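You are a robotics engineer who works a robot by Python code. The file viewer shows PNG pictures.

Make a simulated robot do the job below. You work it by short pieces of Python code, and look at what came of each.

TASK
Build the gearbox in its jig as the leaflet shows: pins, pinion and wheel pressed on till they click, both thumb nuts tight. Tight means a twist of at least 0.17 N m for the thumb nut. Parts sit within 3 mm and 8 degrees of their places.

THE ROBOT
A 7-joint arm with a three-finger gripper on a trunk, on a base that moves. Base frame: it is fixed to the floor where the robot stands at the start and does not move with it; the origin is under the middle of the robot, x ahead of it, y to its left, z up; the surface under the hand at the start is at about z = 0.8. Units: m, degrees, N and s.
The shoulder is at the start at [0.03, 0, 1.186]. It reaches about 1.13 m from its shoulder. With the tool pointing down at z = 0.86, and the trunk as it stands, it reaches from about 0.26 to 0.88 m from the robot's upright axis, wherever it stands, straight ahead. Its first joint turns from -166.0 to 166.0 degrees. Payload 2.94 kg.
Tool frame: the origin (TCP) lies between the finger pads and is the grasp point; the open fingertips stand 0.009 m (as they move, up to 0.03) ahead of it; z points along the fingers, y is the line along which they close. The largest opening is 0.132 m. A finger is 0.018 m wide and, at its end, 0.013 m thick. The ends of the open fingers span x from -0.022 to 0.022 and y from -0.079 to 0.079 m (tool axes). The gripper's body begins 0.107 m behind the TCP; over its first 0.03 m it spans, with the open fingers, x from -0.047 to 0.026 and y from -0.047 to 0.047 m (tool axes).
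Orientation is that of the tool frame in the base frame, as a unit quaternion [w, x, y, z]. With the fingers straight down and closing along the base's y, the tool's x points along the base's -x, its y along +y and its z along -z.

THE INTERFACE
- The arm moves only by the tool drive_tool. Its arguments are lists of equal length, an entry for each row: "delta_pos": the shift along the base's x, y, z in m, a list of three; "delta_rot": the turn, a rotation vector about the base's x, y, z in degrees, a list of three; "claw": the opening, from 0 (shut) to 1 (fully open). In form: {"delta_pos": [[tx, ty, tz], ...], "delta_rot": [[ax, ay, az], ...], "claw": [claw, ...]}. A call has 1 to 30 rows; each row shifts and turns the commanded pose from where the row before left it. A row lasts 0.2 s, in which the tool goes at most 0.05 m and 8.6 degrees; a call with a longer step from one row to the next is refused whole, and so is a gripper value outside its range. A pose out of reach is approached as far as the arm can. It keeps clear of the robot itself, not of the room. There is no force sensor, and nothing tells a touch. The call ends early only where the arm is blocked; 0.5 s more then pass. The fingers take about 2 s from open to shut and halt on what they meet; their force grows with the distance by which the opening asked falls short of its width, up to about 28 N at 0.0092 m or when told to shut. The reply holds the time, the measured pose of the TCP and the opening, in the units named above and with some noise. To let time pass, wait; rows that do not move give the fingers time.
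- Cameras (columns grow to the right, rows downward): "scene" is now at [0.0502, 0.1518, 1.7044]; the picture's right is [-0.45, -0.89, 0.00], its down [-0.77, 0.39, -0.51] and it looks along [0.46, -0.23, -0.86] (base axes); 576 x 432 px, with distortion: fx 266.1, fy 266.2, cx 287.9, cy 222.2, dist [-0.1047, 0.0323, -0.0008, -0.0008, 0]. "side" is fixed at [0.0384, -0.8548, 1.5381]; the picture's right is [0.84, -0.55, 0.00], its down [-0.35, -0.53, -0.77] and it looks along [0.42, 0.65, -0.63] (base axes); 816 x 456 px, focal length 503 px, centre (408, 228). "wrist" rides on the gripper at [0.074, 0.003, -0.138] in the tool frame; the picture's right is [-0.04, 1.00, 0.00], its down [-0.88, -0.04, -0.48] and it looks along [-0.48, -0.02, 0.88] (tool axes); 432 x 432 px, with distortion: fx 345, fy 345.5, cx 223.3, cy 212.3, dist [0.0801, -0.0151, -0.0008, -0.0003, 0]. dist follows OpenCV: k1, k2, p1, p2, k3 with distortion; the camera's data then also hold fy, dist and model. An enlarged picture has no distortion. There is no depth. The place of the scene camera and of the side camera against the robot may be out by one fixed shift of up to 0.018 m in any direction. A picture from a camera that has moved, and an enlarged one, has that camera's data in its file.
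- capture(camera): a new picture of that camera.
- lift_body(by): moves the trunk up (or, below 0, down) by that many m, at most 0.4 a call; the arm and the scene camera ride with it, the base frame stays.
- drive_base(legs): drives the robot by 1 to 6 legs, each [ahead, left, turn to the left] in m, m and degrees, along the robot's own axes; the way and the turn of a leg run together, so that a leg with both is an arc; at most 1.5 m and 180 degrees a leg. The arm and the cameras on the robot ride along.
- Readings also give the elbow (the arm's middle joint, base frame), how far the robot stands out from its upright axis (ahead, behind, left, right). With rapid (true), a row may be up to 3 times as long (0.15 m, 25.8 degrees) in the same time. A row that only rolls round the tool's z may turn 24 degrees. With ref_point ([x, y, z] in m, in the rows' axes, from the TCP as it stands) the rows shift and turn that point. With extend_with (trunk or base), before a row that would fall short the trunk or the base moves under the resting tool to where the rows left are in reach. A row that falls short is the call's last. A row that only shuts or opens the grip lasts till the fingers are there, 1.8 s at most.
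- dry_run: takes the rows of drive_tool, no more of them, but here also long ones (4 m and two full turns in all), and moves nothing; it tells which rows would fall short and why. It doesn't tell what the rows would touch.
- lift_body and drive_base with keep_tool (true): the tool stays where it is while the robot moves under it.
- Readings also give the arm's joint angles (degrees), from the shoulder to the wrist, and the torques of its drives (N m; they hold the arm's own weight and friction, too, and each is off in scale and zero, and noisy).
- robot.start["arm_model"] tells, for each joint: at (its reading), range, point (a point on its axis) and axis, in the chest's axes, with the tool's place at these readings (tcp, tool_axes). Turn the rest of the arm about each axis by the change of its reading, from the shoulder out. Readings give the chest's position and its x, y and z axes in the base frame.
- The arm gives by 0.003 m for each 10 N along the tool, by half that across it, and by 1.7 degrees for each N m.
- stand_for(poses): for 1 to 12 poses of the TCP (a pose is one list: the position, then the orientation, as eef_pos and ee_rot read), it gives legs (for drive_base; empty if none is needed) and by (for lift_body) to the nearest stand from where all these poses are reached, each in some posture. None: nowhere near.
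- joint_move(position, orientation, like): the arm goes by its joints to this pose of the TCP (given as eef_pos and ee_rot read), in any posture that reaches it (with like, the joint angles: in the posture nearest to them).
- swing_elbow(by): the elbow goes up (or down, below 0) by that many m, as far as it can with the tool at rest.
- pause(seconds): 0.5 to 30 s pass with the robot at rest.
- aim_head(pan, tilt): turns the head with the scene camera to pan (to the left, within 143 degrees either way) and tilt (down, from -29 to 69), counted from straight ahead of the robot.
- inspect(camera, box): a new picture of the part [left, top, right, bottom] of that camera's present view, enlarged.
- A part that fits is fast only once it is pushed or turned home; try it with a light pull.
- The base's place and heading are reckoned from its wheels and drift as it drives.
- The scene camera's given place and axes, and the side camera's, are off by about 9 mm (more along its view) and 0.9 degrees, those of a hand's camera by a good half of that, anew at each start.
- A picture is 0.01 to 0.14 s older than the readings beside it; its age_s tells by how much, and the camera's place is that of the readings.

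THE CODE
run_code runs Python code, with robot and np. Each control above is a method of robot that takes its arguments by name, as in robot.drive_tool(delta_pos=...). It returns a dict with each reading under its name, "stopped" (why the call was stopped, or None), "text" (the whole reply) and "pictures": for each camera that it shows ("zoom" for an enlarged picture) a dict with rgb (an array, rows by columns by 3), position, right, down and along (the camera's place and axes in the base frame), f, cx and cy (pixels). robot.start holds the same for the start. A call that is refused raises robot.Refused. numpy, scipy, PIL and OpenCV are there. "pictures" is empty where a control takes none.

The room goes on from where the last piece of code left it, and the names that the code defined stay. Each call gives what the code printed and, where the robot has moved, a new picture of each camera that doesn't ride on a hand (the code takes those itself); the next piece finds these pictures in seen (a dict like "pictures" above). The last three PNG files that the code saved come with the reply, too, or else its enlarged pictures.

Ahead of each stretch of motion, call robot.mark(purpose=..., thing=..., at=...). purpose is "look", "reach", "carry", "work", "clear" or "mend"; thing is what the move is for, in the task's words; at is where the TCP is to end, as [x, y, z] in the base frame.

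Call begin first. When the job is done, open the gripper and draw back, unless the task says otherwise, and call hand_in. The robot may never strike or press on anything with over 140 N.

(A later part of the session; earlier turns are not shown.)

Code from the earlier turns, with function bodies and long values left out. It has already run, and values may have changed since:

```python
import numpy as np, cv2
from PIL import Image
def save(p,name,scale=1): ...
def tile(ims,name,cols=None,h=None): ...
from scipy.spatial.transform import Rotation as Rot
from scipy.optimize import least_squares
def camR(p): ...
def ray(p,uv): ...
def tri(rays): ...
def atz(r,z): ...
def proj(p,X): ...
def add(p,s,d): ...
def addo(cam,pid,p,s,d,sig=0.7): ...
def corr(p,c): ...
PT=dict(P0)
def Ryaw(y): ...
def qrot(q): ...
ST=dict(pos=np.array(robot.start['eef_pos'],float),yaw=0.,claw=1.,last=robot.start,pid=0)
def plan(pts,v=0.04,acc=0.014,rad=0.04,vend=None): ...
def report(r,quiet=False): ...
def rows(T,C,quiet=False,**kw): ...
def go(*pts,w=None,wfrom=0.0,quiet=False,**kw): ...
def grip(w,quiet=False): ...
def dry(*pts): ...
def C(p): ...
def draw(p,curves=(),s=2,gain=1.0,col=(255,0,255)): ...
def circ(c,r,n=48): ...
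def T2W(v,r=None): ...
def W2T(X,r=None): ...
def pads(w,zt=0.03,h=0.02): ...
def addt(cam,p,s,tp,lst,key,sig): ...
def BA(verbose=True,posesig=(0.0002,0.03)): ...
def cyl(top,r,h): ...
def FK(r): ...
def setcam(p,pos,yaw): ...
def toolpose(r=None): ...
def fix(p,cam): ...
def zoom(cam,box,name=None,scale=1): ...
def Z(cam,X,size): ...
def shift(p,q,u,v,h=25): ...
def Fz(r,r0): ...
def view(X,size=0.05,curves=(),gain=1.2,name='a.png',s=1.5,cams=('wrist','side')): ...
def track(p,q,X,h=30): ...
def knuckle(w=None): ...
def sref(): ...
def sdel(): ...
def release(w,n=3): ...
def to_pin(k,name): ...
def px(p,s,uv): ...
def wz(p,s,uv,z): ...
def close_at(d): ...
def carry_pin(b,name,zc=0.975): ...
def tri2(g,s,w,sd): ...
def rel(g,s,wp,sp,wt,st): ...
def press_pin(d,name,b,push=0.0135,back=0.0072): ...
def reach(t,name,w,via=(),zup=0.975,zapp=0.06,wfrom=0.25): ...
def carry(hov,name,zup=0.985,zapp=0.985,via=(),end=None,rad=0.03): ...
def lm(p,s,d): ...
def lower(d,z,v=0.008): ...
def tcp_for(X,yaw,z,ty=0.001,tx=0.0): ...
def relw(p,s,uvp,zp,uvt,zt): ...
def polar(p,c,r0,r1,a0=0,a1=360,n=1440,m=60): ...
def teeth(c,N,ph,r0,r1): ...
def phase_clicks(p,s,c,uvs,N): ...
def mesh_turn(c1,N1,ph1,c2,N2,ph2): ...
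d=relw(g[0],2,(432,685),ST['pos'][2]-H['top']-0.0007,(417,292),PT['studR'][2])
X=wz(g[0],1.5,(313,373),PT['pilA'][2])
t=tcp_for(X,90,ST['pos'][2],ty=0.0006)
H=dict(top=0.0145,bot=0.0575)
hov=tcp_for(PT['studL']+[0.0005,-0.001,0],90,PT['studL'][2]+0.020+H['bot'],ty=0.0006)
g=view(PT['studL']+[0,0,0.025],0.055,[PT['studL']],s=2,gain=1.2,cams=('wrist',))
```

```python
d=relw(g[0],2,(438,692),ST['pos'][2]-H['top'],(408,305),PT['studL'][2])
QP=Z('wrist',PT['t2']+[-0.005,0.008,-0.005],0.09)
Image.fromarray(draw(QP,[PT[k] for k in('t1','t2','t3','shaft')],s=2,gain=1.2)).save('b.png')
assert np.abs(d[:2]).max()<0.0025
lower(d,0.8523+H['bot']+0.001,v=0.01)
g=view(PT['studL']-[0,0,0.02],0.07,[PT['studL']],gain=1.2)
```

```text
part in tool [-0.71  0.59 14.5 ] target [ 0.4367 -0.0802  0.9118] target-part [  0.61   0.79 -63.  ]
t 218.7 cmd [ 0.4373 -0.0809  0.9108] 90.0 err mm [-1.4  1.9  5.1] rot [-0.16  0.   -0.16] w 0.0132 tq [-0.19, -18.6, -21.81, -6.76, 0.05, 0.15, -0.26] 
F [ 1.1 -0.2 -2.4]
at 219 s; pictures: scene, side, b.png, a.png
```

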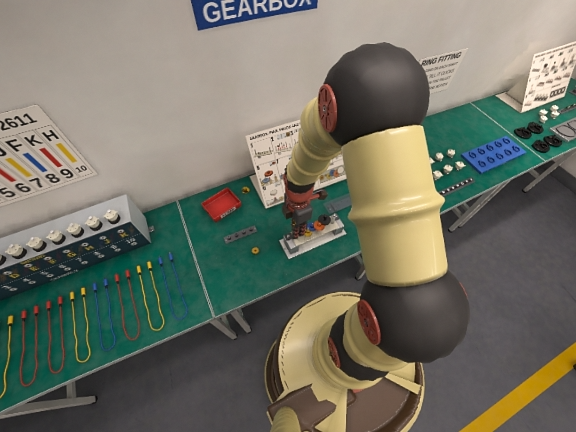

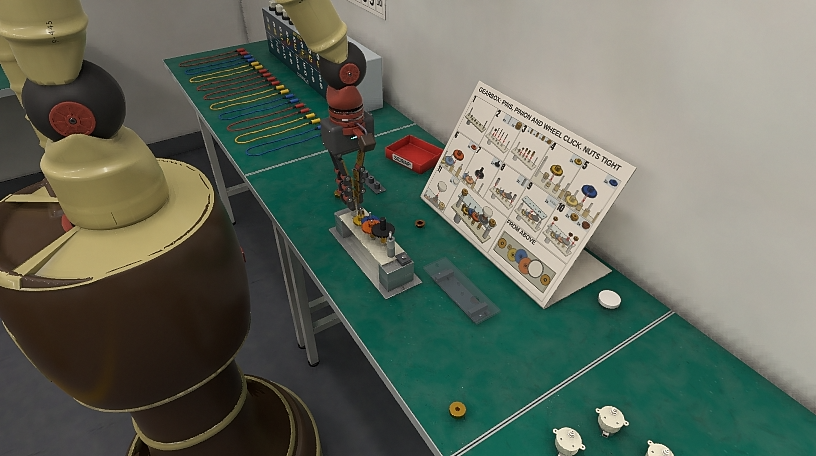

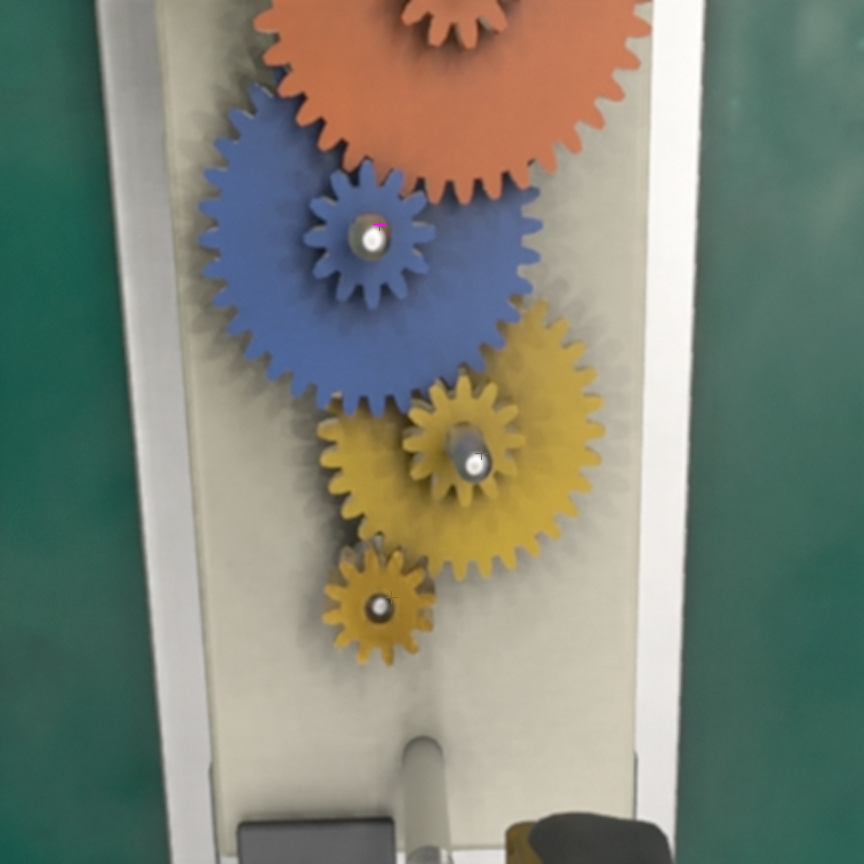

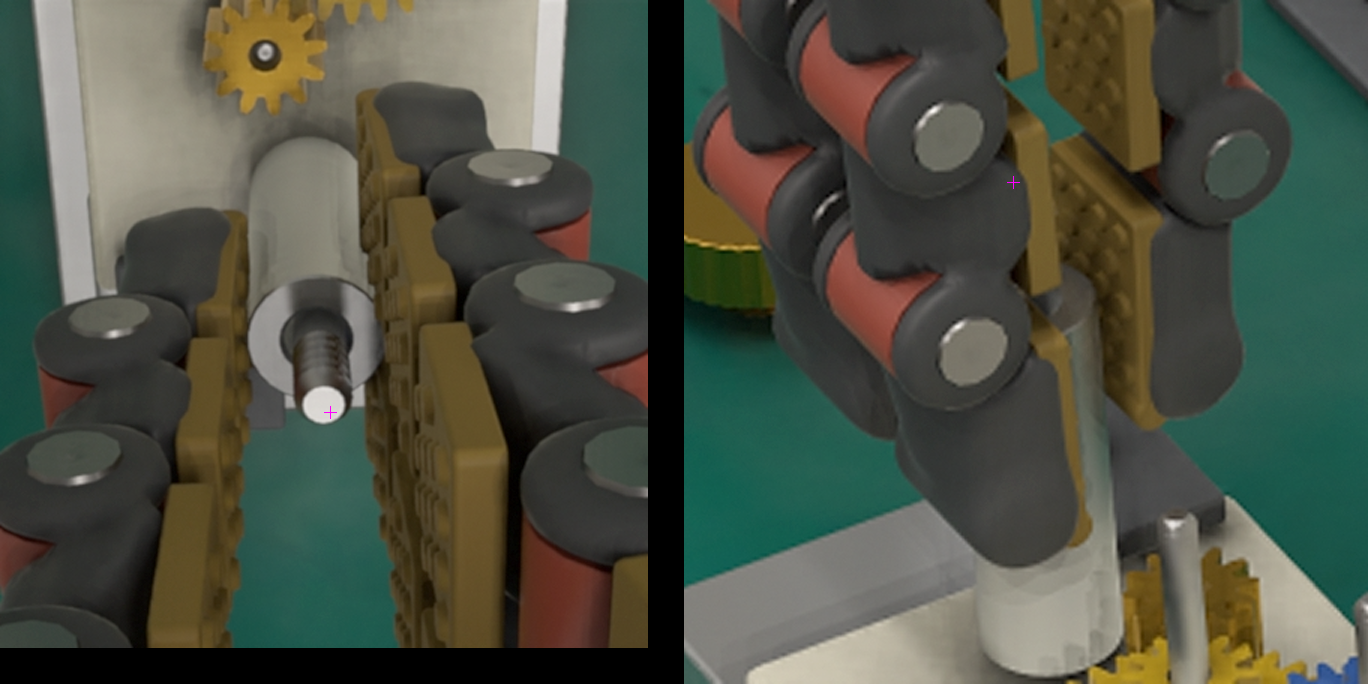

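```python
BA(['cL','c1','c2','c3','c4','cR','bush','nutA'],posesig=(0.0006,0.1))
def jig_frame(L,R):
    e=(R-L);e[2]=0;e/=np.linalg.norm(e);n=np.array([-e[1],e[0],0]);return (L+R)/2,e,n
c,e,n=jig_frame(PT['cL'].copy(),PT['cR'].copy());print(c,np.degrees(np.arctan2(e[1],e[0])),np.linalg.norm(PT['cL']-PT['cR']))
cj,ej,nj=jig_frame(PT['studL'].copy(),PT['studR'].copy());print(cj,np.degrees(np.arctan2(ej[1],ej[0])),np.linalg.norm(PT['studL']-PT['studR']))
for a_,b_ in zip(('c1','c2','c3','c4'),('b1','b2','b3','b4')): print(np.round([(PT[a_]-c)@e*1e3,(PT[a_]-c)@n*1e3,(PT[b_]-cj)@ej*1e3,(PT[b_]-cj)@nj*1e3],1))
def rect(c,e,n,l,w): return np.array([c+e*l*i+n*w*j for i,j in[(1,1),(1,-1),(-1,-1),(-1,1),(1,1)]])
q1=Z('side',PT['cR']+[0,0.015,0],0.10);q2=Z('side',PT['cL']-[0,0.02,0],0.10)
cur=[rect(c,e,n,.088,.027)]+[circ(PT[k],.004) for k in('cL','cR')]+[circ(PT[k],.0033) for k in('c1','c2','c3')]+[circ(PT['c4'],.009)]
tile([draw(i,cur,s=2,gain=1.7) for i in(q2,q1)],'a.png')
```

```text
rms 0.42554971125169955 tool rms 2.945232045200719 bad [] {}
side [ 8.0975  9.2861 20.3242] [-0.0495  0.7414  0.2638] sd [1.28 1.46 1.49] [0.08 0.07 0.07]
scene [-0.8873  3.4153  1.7542] [ 0.3825  0.2212 -0.4334] sd [2.13 2.6  1.1 ] [0.15 0.12 0.06]
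wrist [-3.4813 -1.1444  2.7061] [-0.2332 -0.2016  0.3961] sd [0.36 0.39 0.5 ] [0.11 0.1  0.09]
nutA [0.4749 0.0668 0.8086] [0.3 0.3 0.5]
bush [ 0.5733 -0.1335  0.804 ] [0.4 0.4 0.6]
cL [ 0.5167 -0.2734  0.8145] [0.7 0.7 0.7]
c1 [ 0.5106 -0.3171  0.8145] [0.7 0.7 0.7]
c2 [ 0.5202 -0.3395  0.8145] [0.7 0.7 0.7]
c3 [ 0.5095 -0.3632  0.8145] [0.7 0.7 0.7]
c4 [ 0.5189 -0.3894  0.8145] [0.7 0.7 0.7]
cR [ 0.513  -0.4264  0.8145] [0.6 0.5 0.6]
[ 0.5149 -0.3499  0.8145] -91.37031706624343 0.15299482351721935
[ 0.4338 -0.157   0.9117] -91.29294368083555 0.15263752447666196
[-32.7  -5.  -32.3  -5.1]
[-10.5   5.1 -10.6   5. ]
[13.4 -5.1 13.6 -5.1]
[39.4  5.  39.8  4.9]
at 219 s; pictures: a.png
```

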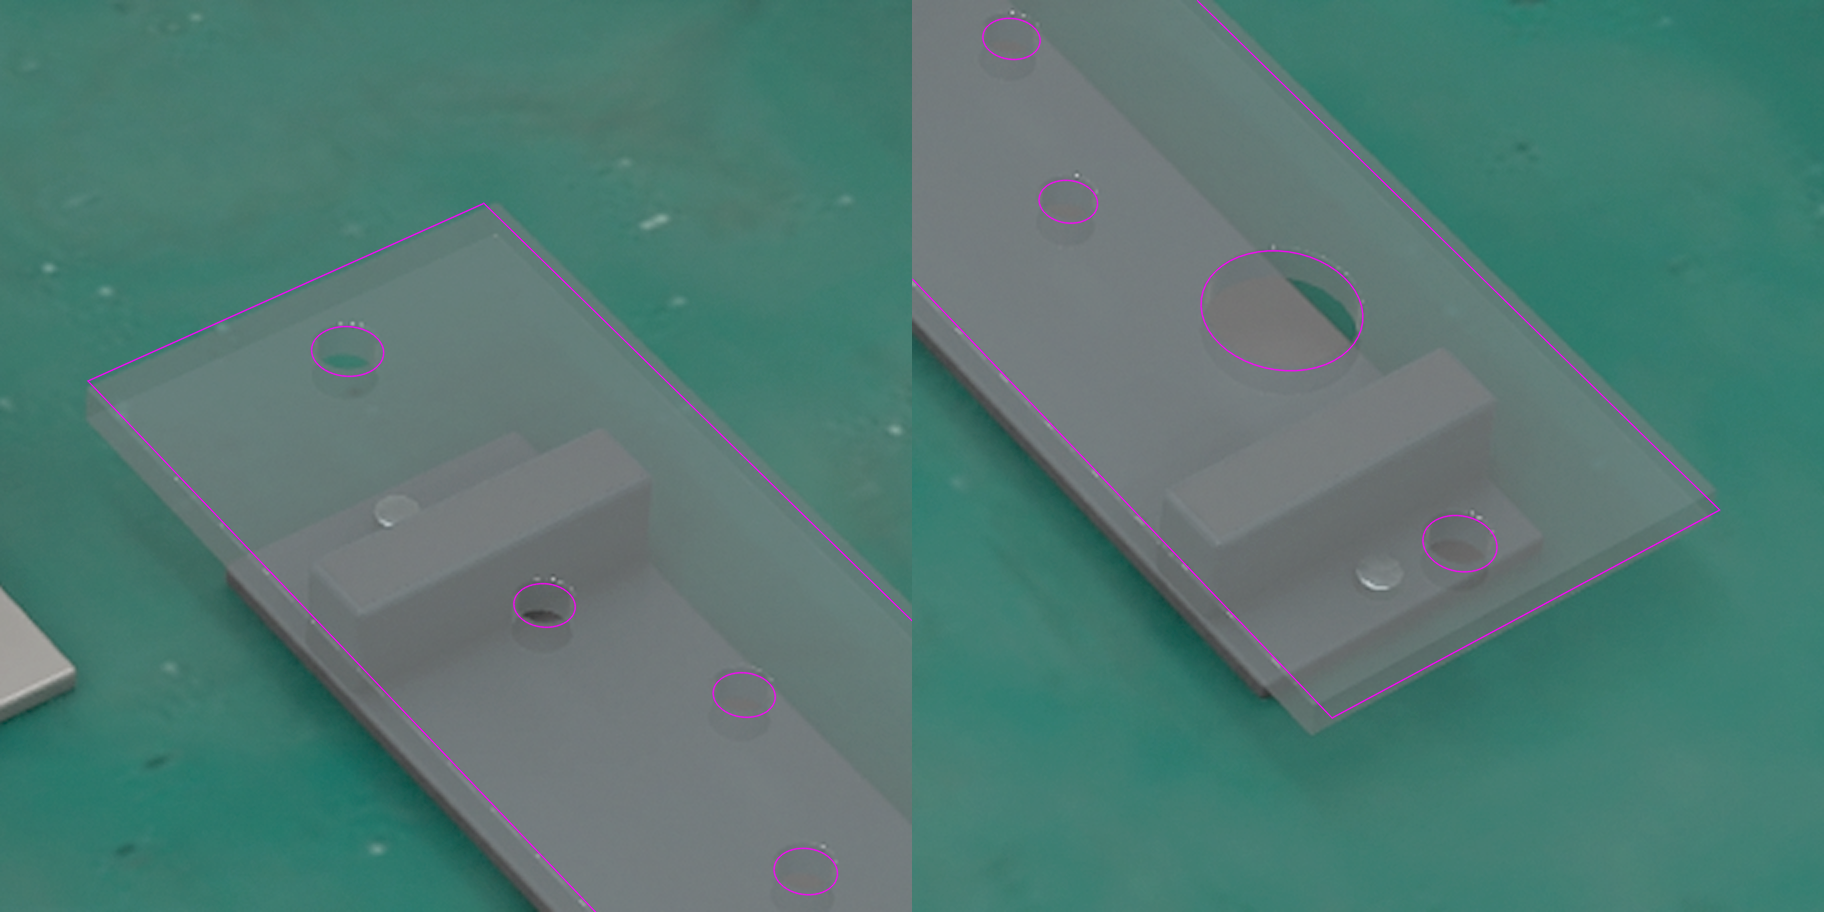

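```python
robot.mark(purpose='clear',thing='second pillar',at=[0.437,-0.081,0.97])
release(0.022)
CC0=c+[0.0005,0,0]
reach([CC0[0]+0.0005,CC0[1],0.837,88.67],'cover',0.070,zup=0.99,zapp=0.92,via=[[0.49,-0.2,0.98,89]],wfrom=0.25)
g=[Z('wrist',T2W([0.03,0,0.022]),0.13),Z('side',T2W([0.0,0,0.022]),0.11)]
cur=[rect(c,e,n,.0873,.0275)]+[circ(PT[k],.004) for k in('cL','cR')]+[circ(PT[k],.0033) for k in('c1','c2','c3')]+[circ(PT['c4'],.009)]
tile([draw(i,cur,s=2,gain=1.5) for i in g],'a.png')
```

```text
t 223.8 cmd [ 0.5159 -0.3499  0.837 ] 88.7 err mm [-2.6  1.   5.3] rot [0.   0.   0.03] w 0.0699 tq [-0.55, -30.25, -25.4, -7.81, 0.07, 0.15, -0.3]
at 224 s; pictures: scene, side, a.png
```

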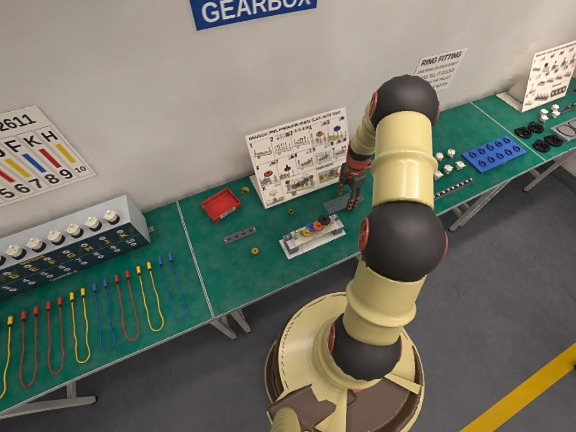

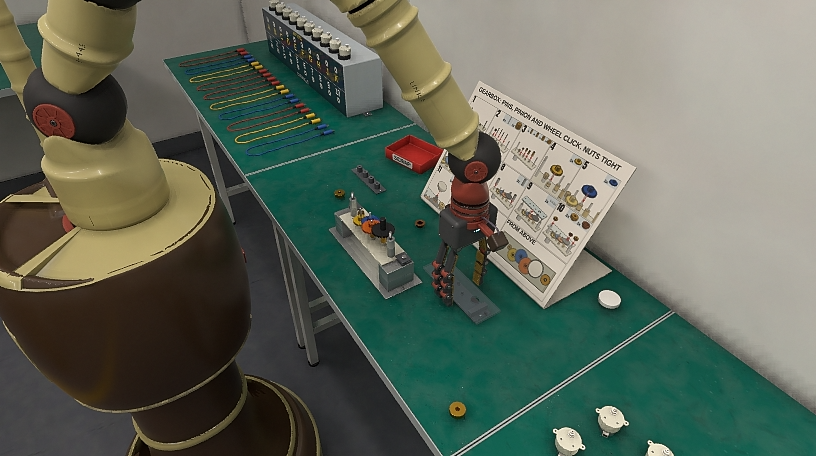

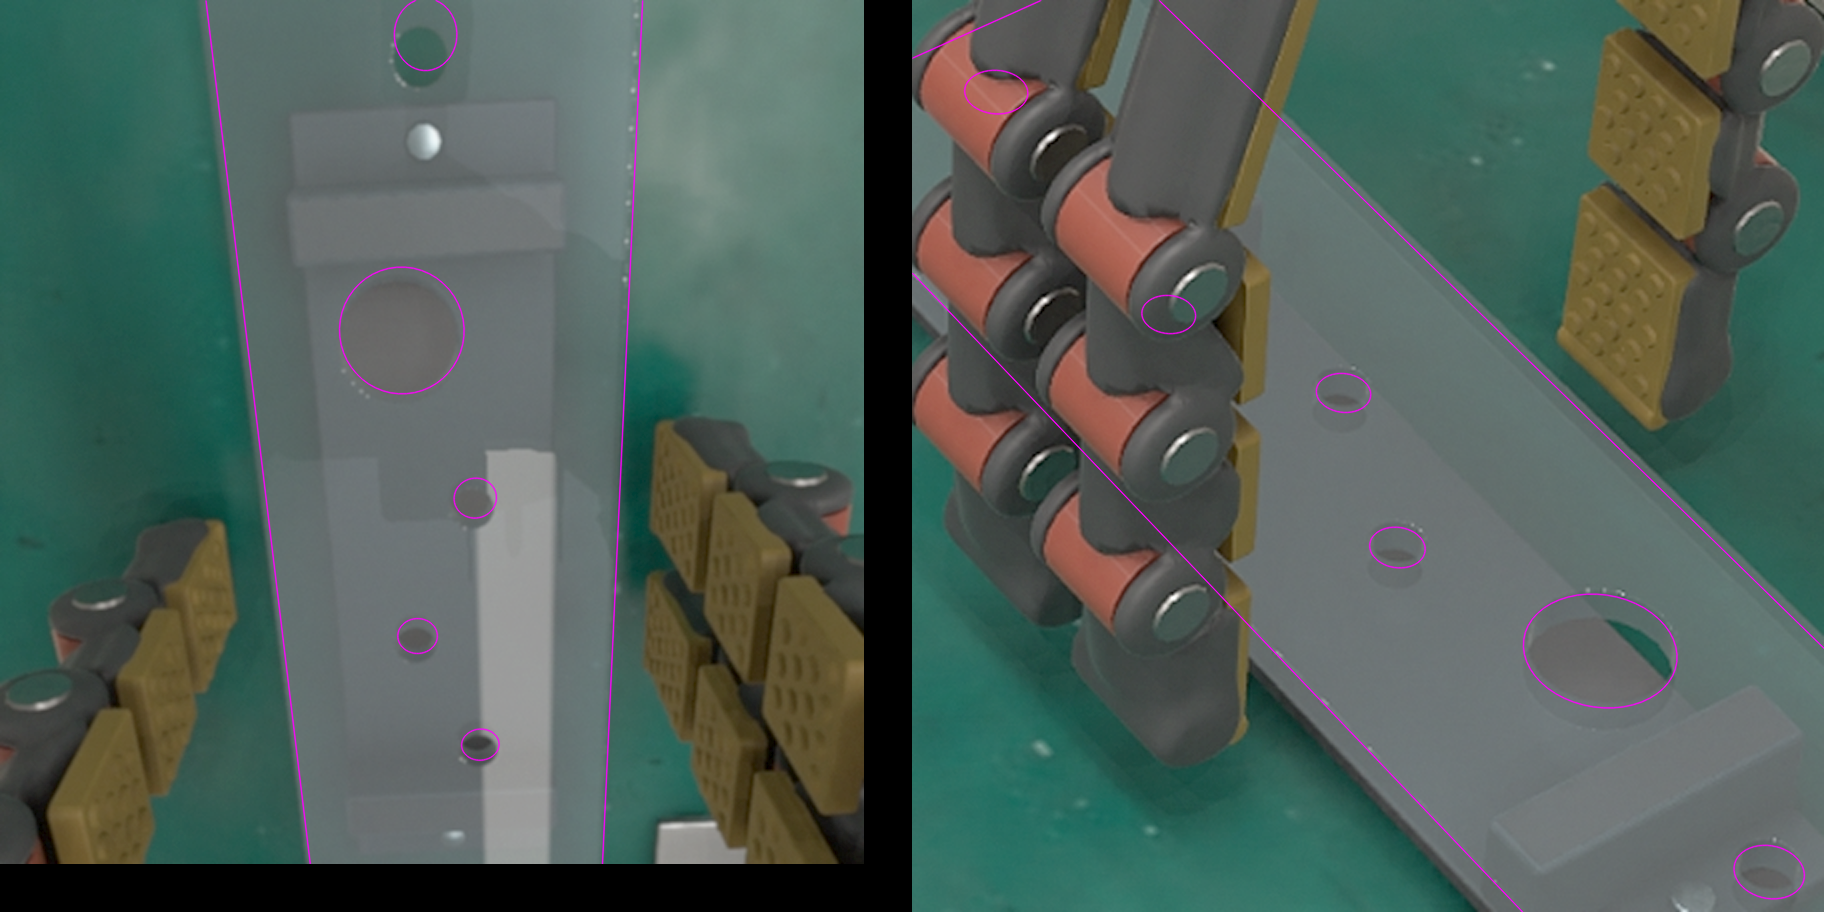

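```python
t=np.r_[ST['pos']+[0.0003,0,-0.002],ST['yaw']]
rows([t,t,t],[ST['claw'],0,0])
Hs={k:Z('wrist',PT[k],sz) for k,sz in(('cR',.03),('c4',.035),('c1',.03),('cL',.03))}
tile([draw(Hs[k],[circ(PT[k],r)],s=1.5,gain=1.5) for k,r in(('cR',.004),('c4',.009),('c1',.0033),('cL',.004))],'a.png',cols=2)
```

```text
t 225.3 cmd [ 0.5162 -0.3499  0.835 ] 88.7 err mm [-2.   1.7  4.6] rot [0.08 0.08 0.12] w 0.0558 tq [0.58, -28.83, -24.8, -7.56, 0.01, 0.07, -0.4]
at 225 s; pictures: scene, side, a.png
```

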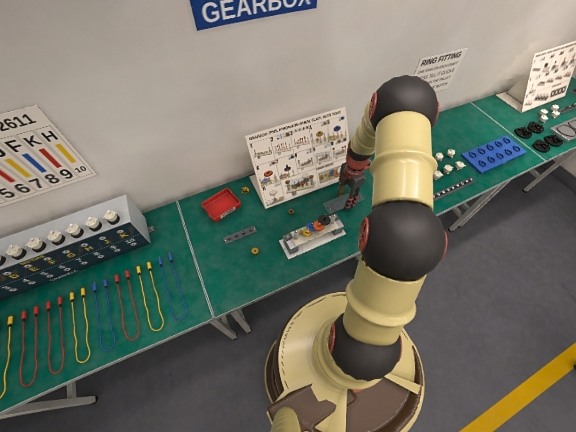

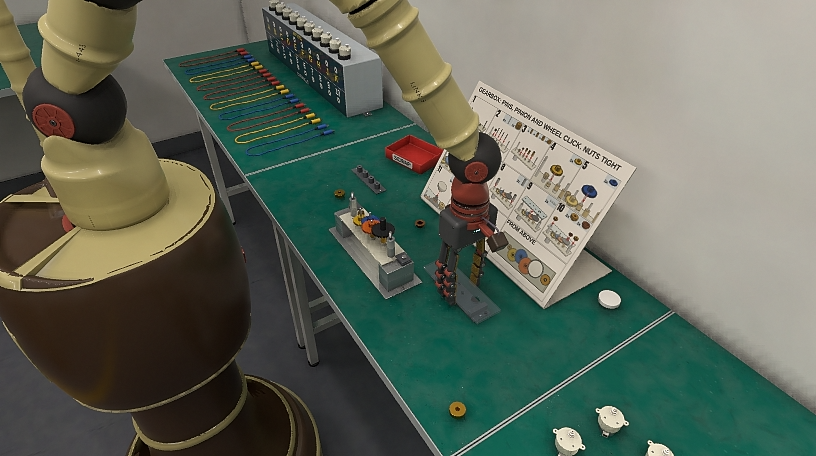

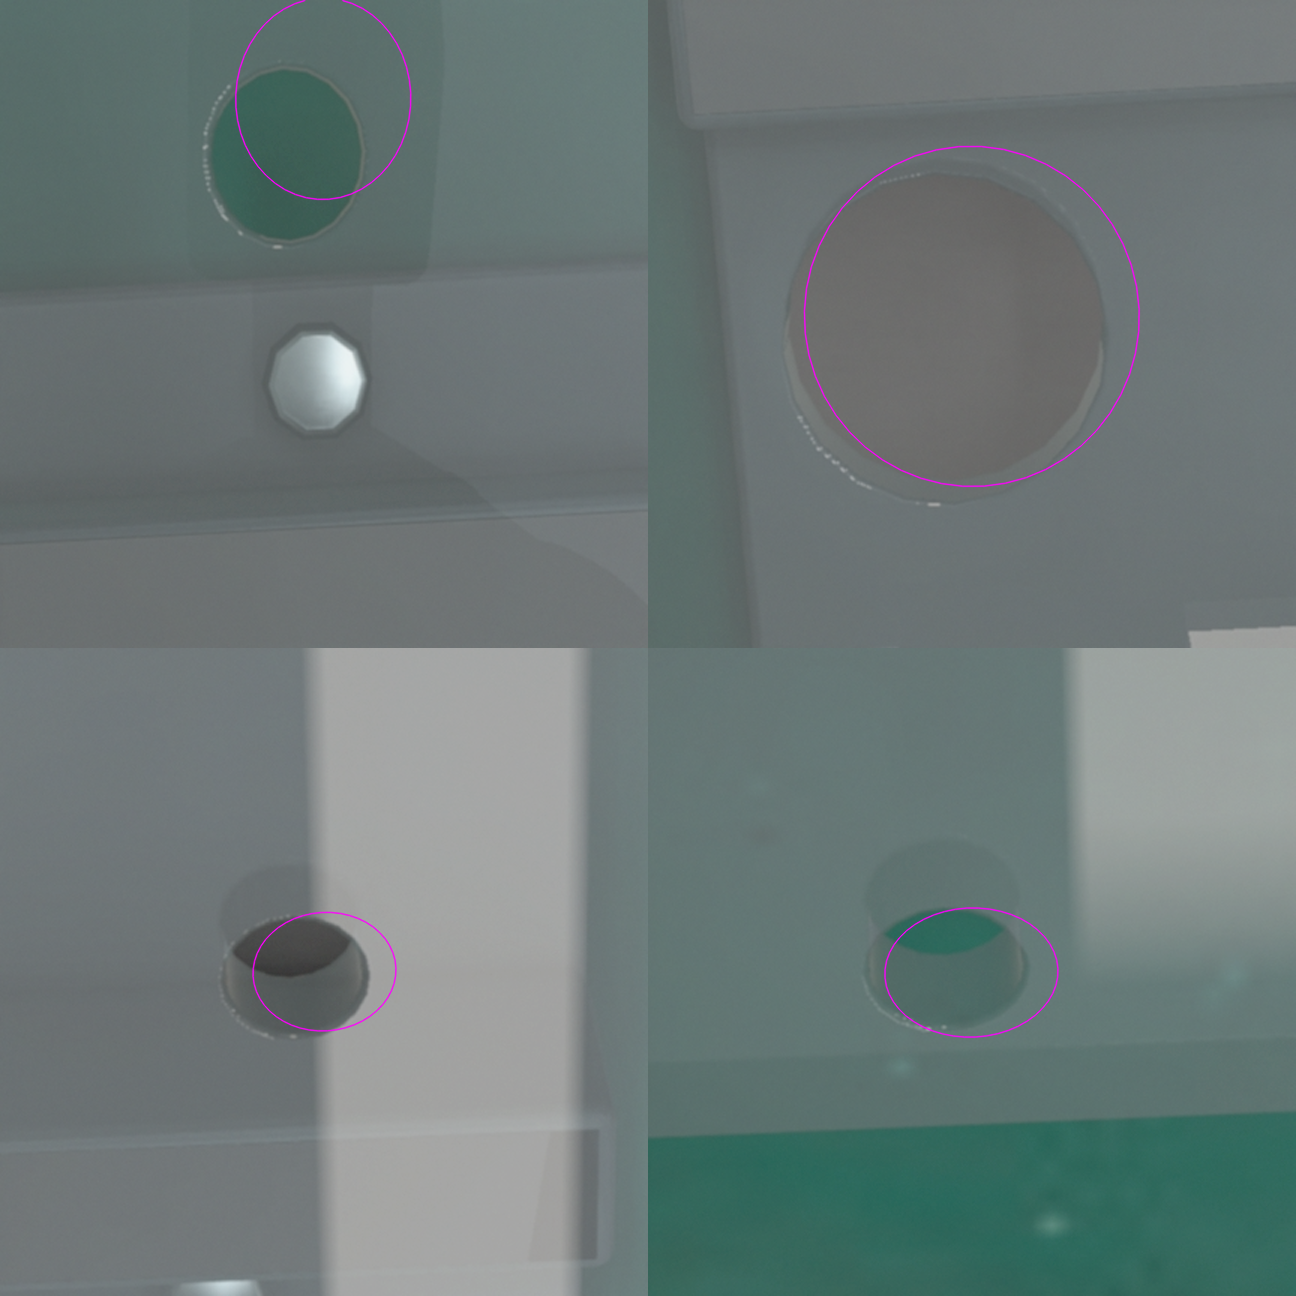

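```python
LAY={'cL':(-.0763,0),'cR':(.0763,0),'c1':(-.0324,-.005),'c2':(-.0106,.005),'c3':(.0135,-.005),'c4':(.0397,.005)}
def cov_pt(x,k):
    a=x[3];l,w=LAY[k];return np.array([x[0]+l*np.cos(a)-w*np.sin(a),x[1]+l*np.sin(a)+w*np.cos(a),x[2]])
def fit_cov(items,x0):
    f=lambda x:np.concatenate([(proj(C(p),cov_pt(x,k))-(np.array(uv)+.5)/s)/p['f']*160 for p,s,k,uv in items])
    s=least_squares(f,x0,x_scale=[.001,.001,.001,.01]);print('res mm',np.round(s.fun,2));return s.x
x=fit_cov([(Hs['cR'],1.5,'cR',(285,154)),(Hs['c4'],1.5,'c4',(298,334)),(Hs['c1'],1.5,'c1',(295,328)),(Hs['cL'],1.5,'cL',(298,321))],np.r_[c,np.radians(-91.37)])
CT=W2T(x[:3]);print(x[:3],np.degrees(x[3]),'in tool',CT*1e3)
ajig=np.degrees(np.arctan2(ej[1],ej[0]));yaw=ST['yaw']+ajig-np.degrees(x[3]);print(yaw)
COVREL=np.degrees(x[3])-ST['yaw']
H=dict(top=CT[2],bot=CT[2]+0.005)
hov=tcp_for(cj+[0.0008,-0.0005,0],yaw,0.9166+0.004+H['bot'],tx=CT[0],ty=CT[1])
carry(hov,'cover',zup=0.985,zapp=0.985,end=[cj[0],cj[1],0.8953+H['bot']],rad=0.03)
def covnow(): return np.r_[T2W(CT),np.radians(ST['yaw']+COVREL)]
PT['bs']=PT['b4']+[0,0,.0572]
def cov_view(gain=1.4):
    x=covnow();cur=[circ(cov_pt(x,k),r) for k,r in(('cR',.004),('cL',.004),('c4',.009),('c1',.0033),('c2',.0033),('c3',.0033))]+[PT[k] for k in('studR','studL','bs','t1','t2','t3')]
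    g=[Z('wrist',PT['studR'],.03),Z('wrist',PT['bs'],.04),Z('wrist',(PT['t1']+PT['t2'])/2+[0,0,.01],.06),Z('wrist',PT['studL'],.04)]
    tile([draw(i,cur,s=1.5,gain=gain) for i in g],'a.png',cols=2)
    s=Z('side',cj+[0,-0.02,0.005],0.17);Image.fromarray(draw(s,[],s=2,gain=1.2)).save('b.png');return g
g=cov_view()
```

```text
res mm [ 0.08 -0.19 -0.09  0.35 -0.02 -0.13  0.02 -0.05]
[ 0.5163 -0.3482  0.8125] -91.12587625258212 in tool [-1.7129 -0.1274 22.469 ]
88.50293257174657
t 228.8 cmd [ 0.4345 -0.1592  0.9481] 88.5 err mm [-2.9  1.9  5.5] rot [-0.16  0.   -0.29] w 0.0558 tq [-0.5, -19.15, -22.58, -7.72, 0.05, 0.15, -0.31]
at 229 s; pictures: scene, side, a.png, b.png
```

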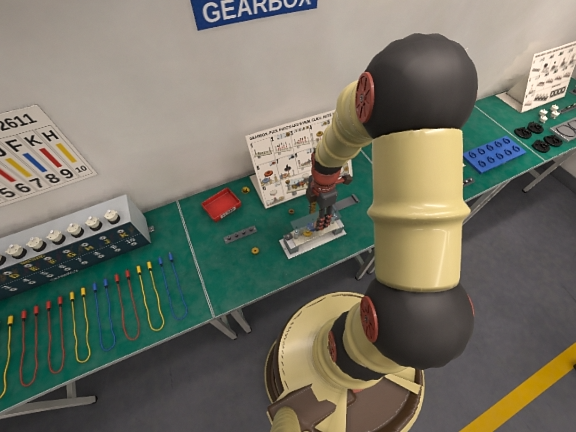

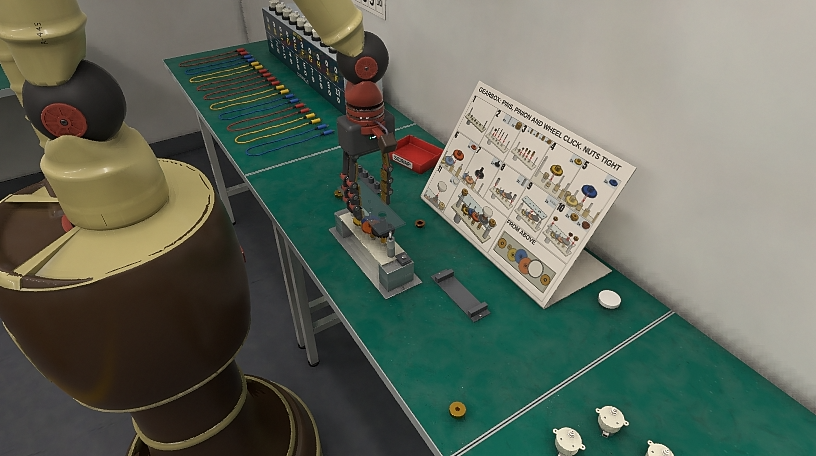

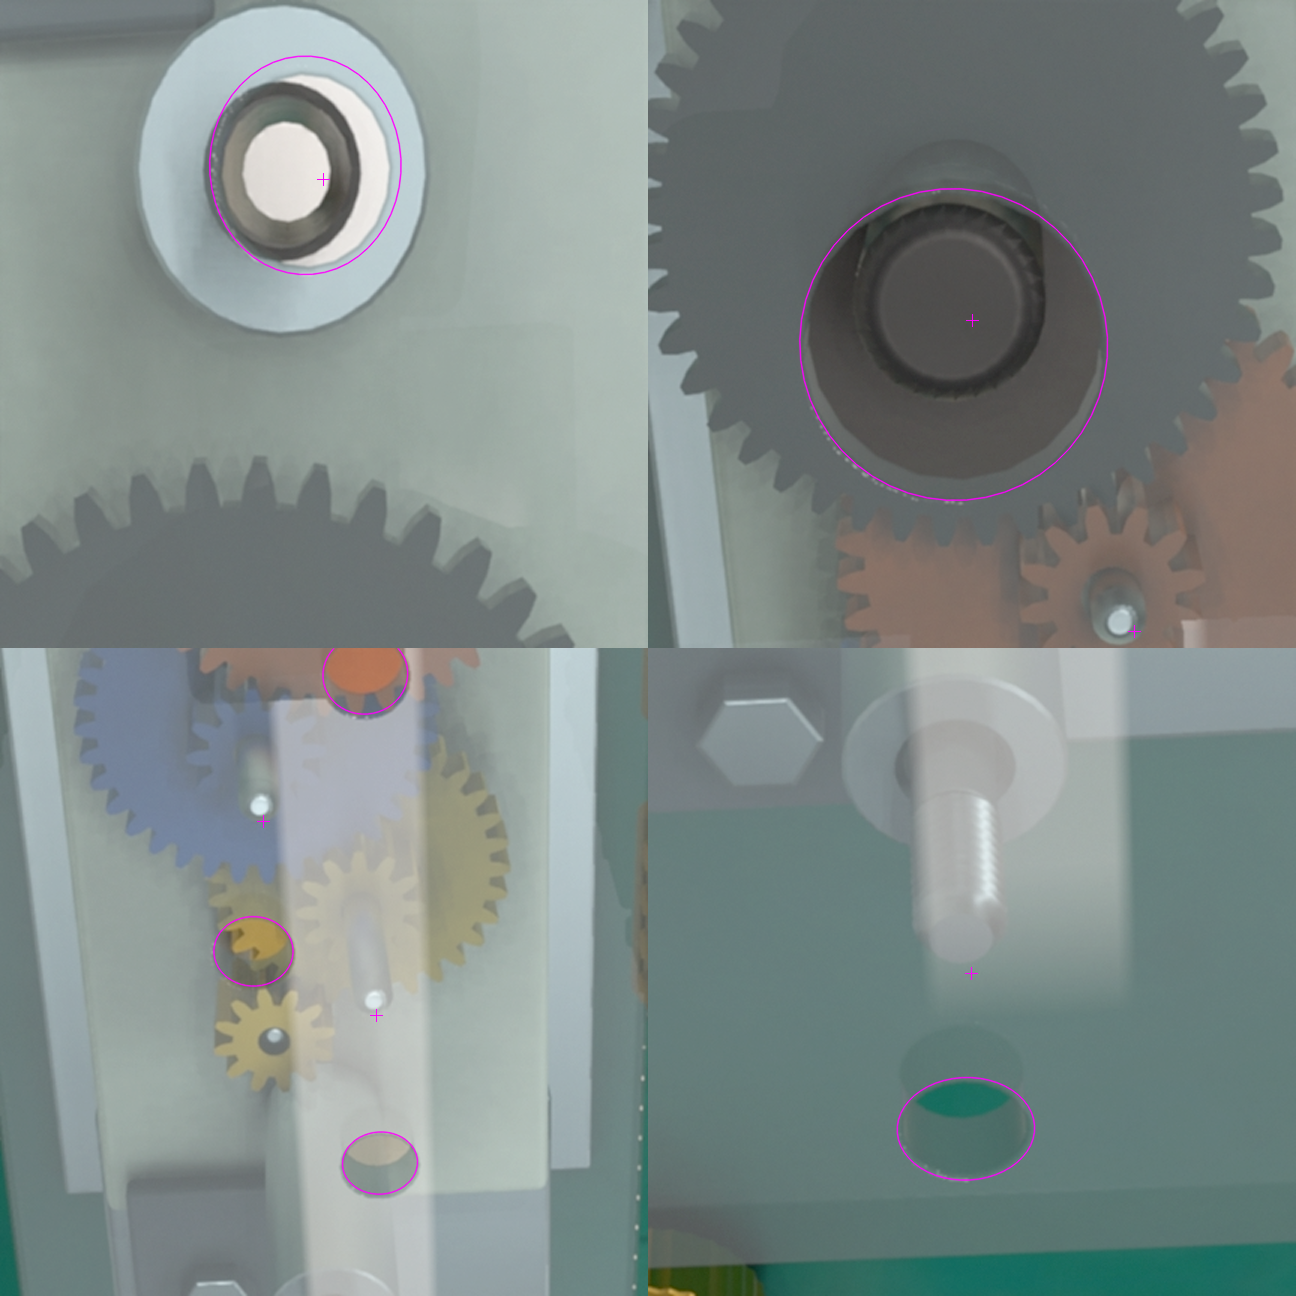

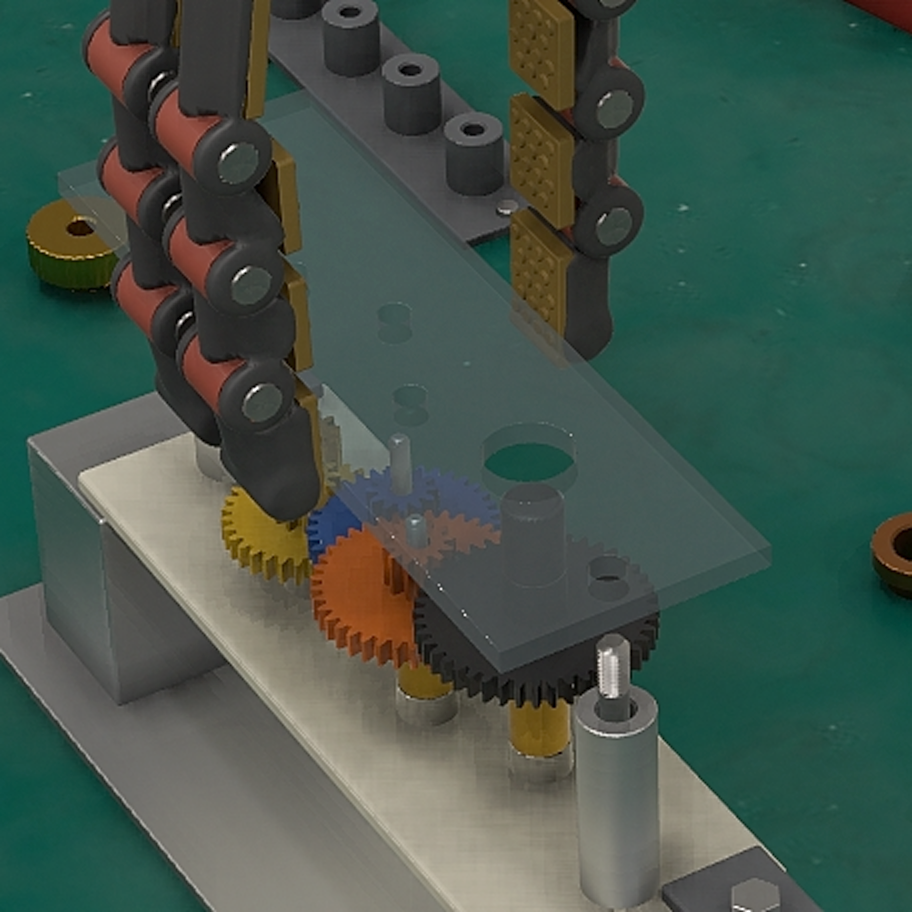

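```python
def fit_jig(items):
    def pt(x,k):
        v=PT[k]-cj;return cj+x[:3]+Rot.from_euler('z',x[3]).apply(v)
    f=lambda x:np.concatenate([w*(proj(C(p),pt(x,k))-(np.array(uv)+.5)/s)/p['f']*170 for p,s,k,uv,w in items])
    s=least_squares(f,np.zeros(4),x_scale=[.001,.001,.001,.01]);print('res mm',np.round(s.fun,2),'offset',s.x[:3]*1e3,np.degrees(s.x[3]));return s.x
xj=fit_jig([(g[0],1.5,'studR',(286,171),1),(g[3],1.5,'studL',(314,291),1),(g[2],1.5,'t1',(374,352),.3),(g[2],1.5,'t2',(260,157),.3),(g[1],1.5,'t3',(472,621),.3),(g[1],1.5,'bs',(301,308),.3),(g[2],1.5,'shaft',(274,388),1)])
xc=fit_cov([(g[0],1.5,'cR',(304,171)),(g[1],1.5,'c4',(306,346)),(g[2],1.5,'c1',(379,517)),(g[3],1.5,'cL',(316,483))],covnow())
d=cj+xj[:3]-xc[:3];dyaw=ajig+np.degrees(xj[3]-xc[3]);print('move',d*1e3,dyaw)
```

```text
res mm [ 0.03  0.02 -0.    0.03 -0.18 -0.03 -0.19  0.03 -0.08 -0.14  0.01 -0.04  0.11 -0.  ] offset [ 1.0621 -0.4068 -2.6683] 0.440851557989633
res mm [ 0.05 -0.12 -0.06  0.23 -0.   -0.08  0.01 -0.03]
move [  0.2235   0.0164 -16.6064] 0.46886107570266233
at 229 s; pictures: none, as the robot has not moved
```

```python
r0=ST['last'];p0=ST['pos'].copy();y1=ST['yaw']+dyaw;a=p0+[d[0],d[1],0];sref()
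r=go(np.r_[a-[0,0,0.004],y1],np.r_[a-[0,0,0.0265],y1],v=0.005,acc=0.003,rad=0.002,vend=0.002);print(Fz(r,r0))
g=cov_view()
```

```text
t 230.6 cmd [ 0.4347 -0.1592  0.9216] 89.0 err mm [-1.5  1.9  5.5] rot [ 0.    0.   -0.27] w 0.0558 tq [-0.04, -20.08, -23.23, -6.96, 0.0, 0.29, -0.28] 
[ 1.1  0.5 -1.9]
at 231 s; pictures: scene, side, a.png, b.png
```

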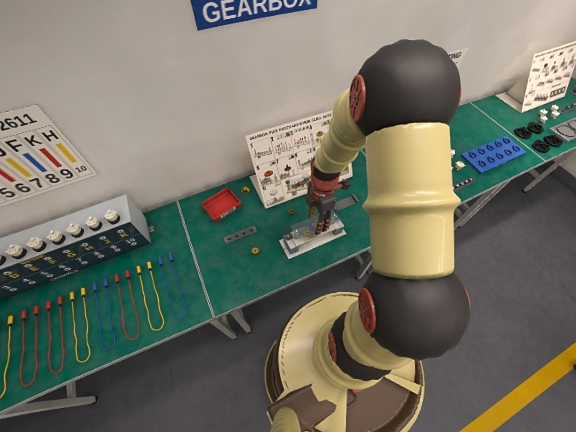

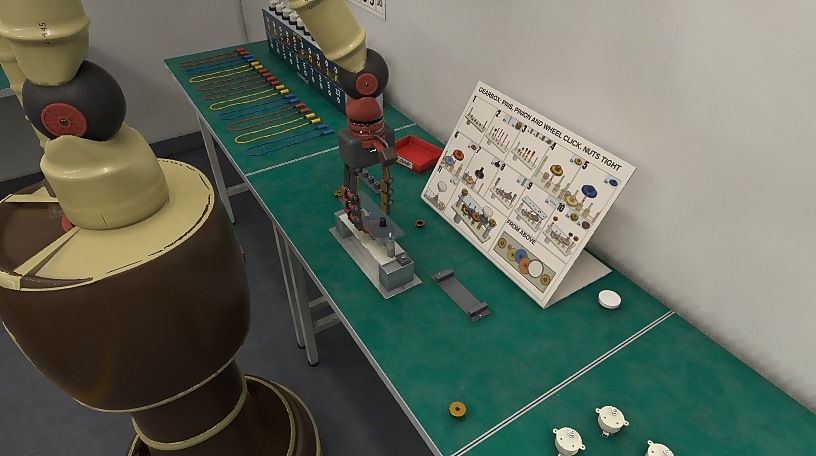

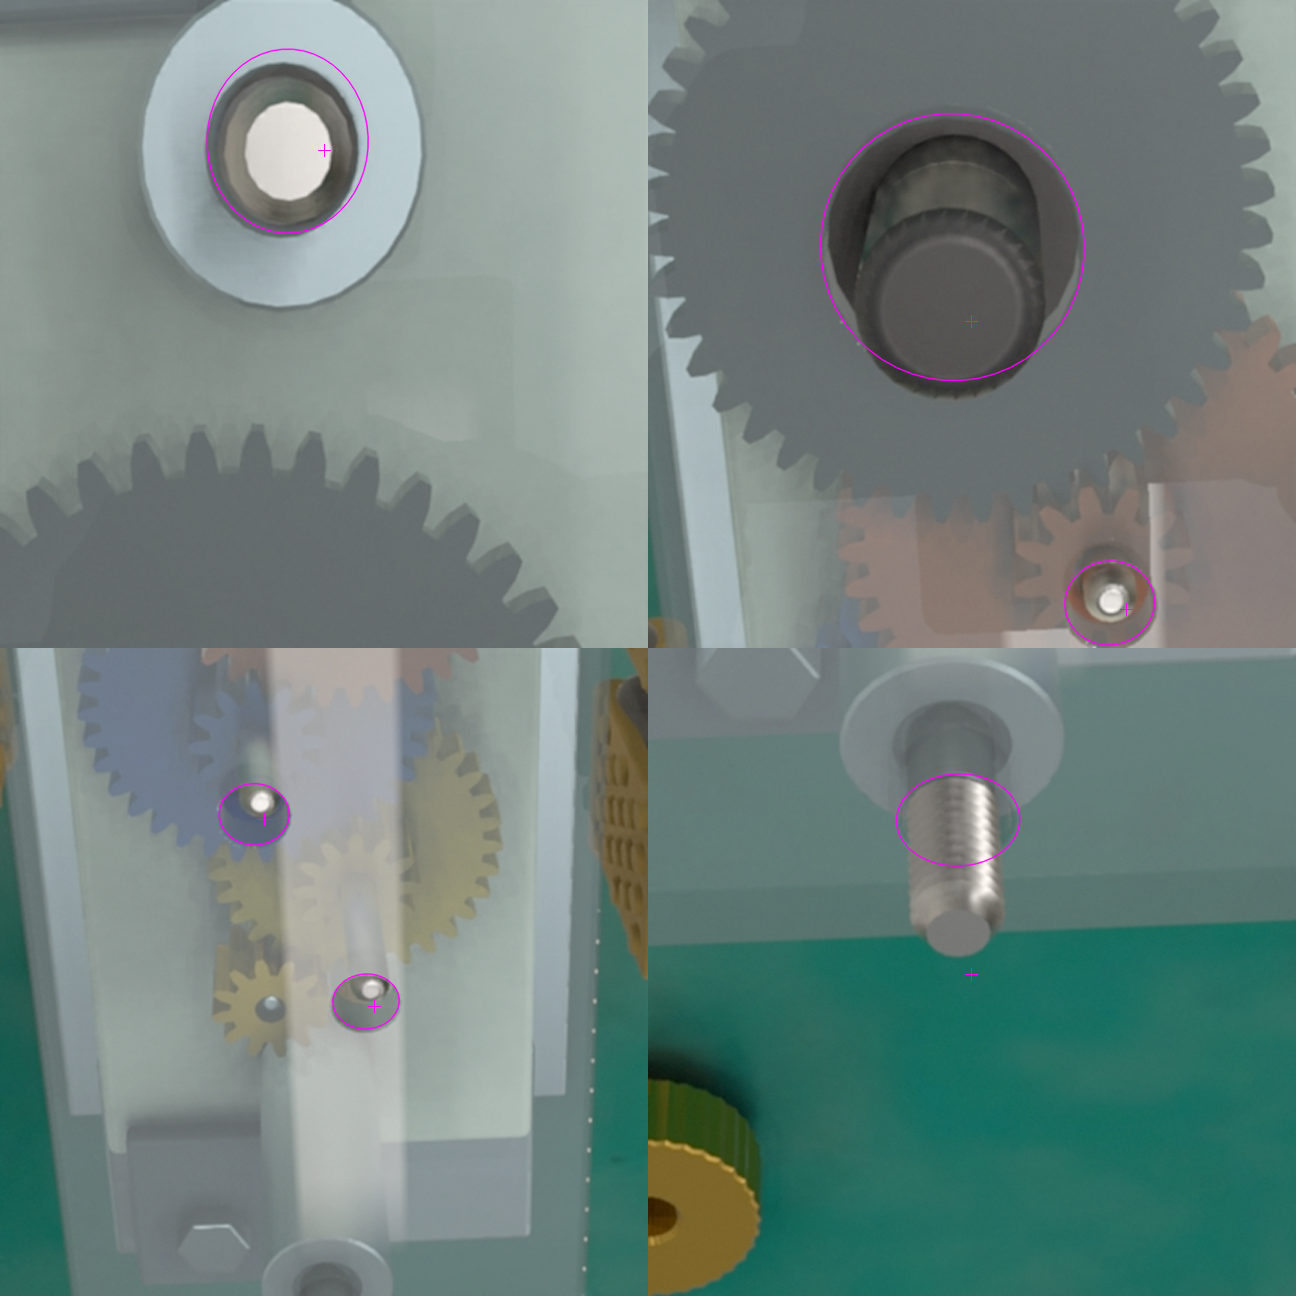

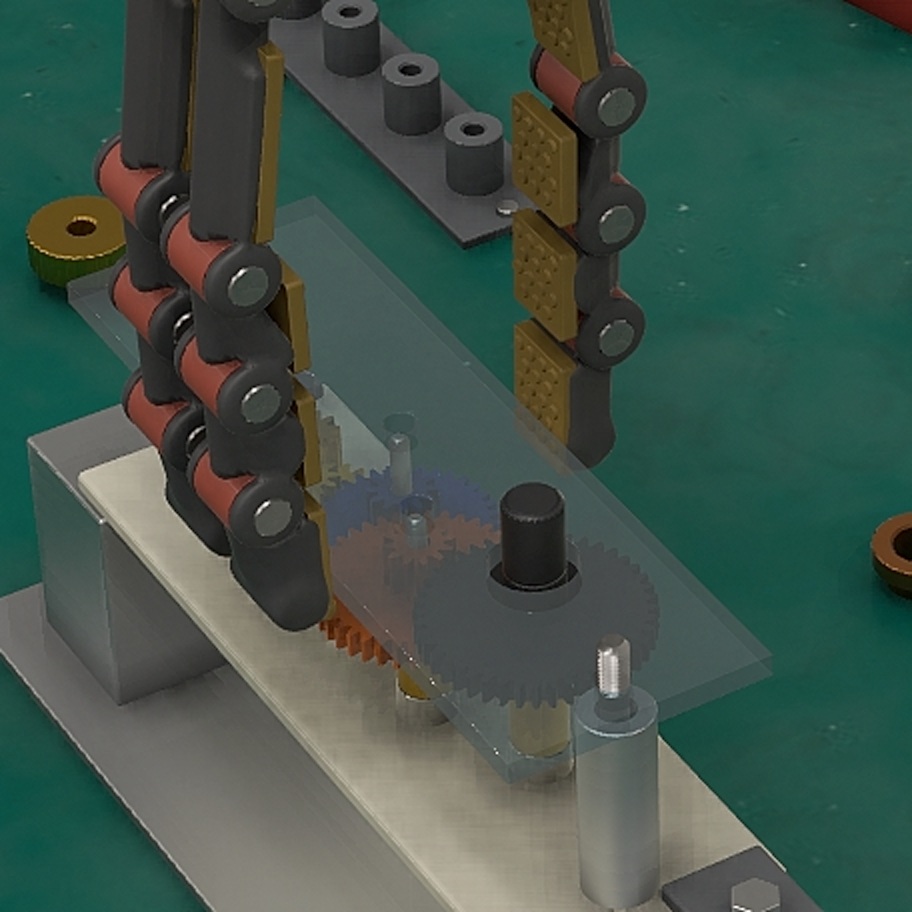

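```python
print(ST['last']['text'])
g=cov_view()
```

```text
time_s: 230.6
eef_pos: [0.4332, -0.1573, 0.9271]
ee_rot: [0.0, -0.699, 0.715, 0.0]
gripper_width: 0.0558
joint angles: [21.5, 3.3, 41.0, 108.0, 0.1, 27.4, -110.3]
joint torques: [-0.04, -20.08, -23.23, -6.96, 0.0, 0.29, -0.28]
elbow: [0.2169, -0.0717, 1.5451]
joints allow a turn about the tool's z of: [280.0, -60.0]
trunk travel left (down, up): [-0.25, 0.29]
robot x, y, heading: [0.0017, -0.0026, 0.1]
stands out: [0.495, 0.27, 0.272, 0.27]
chest position: [0.0041, -0.0016, 1.1901]
chest axes: [[1.0, 0.0, -0.0036], [0.0, 1.0, 0.0003], [0.0036, -0.0003, 1.0]]
head pan, tilt: [-26.9, 59.0]
at 231 s; pictures: a.png, b.png
```

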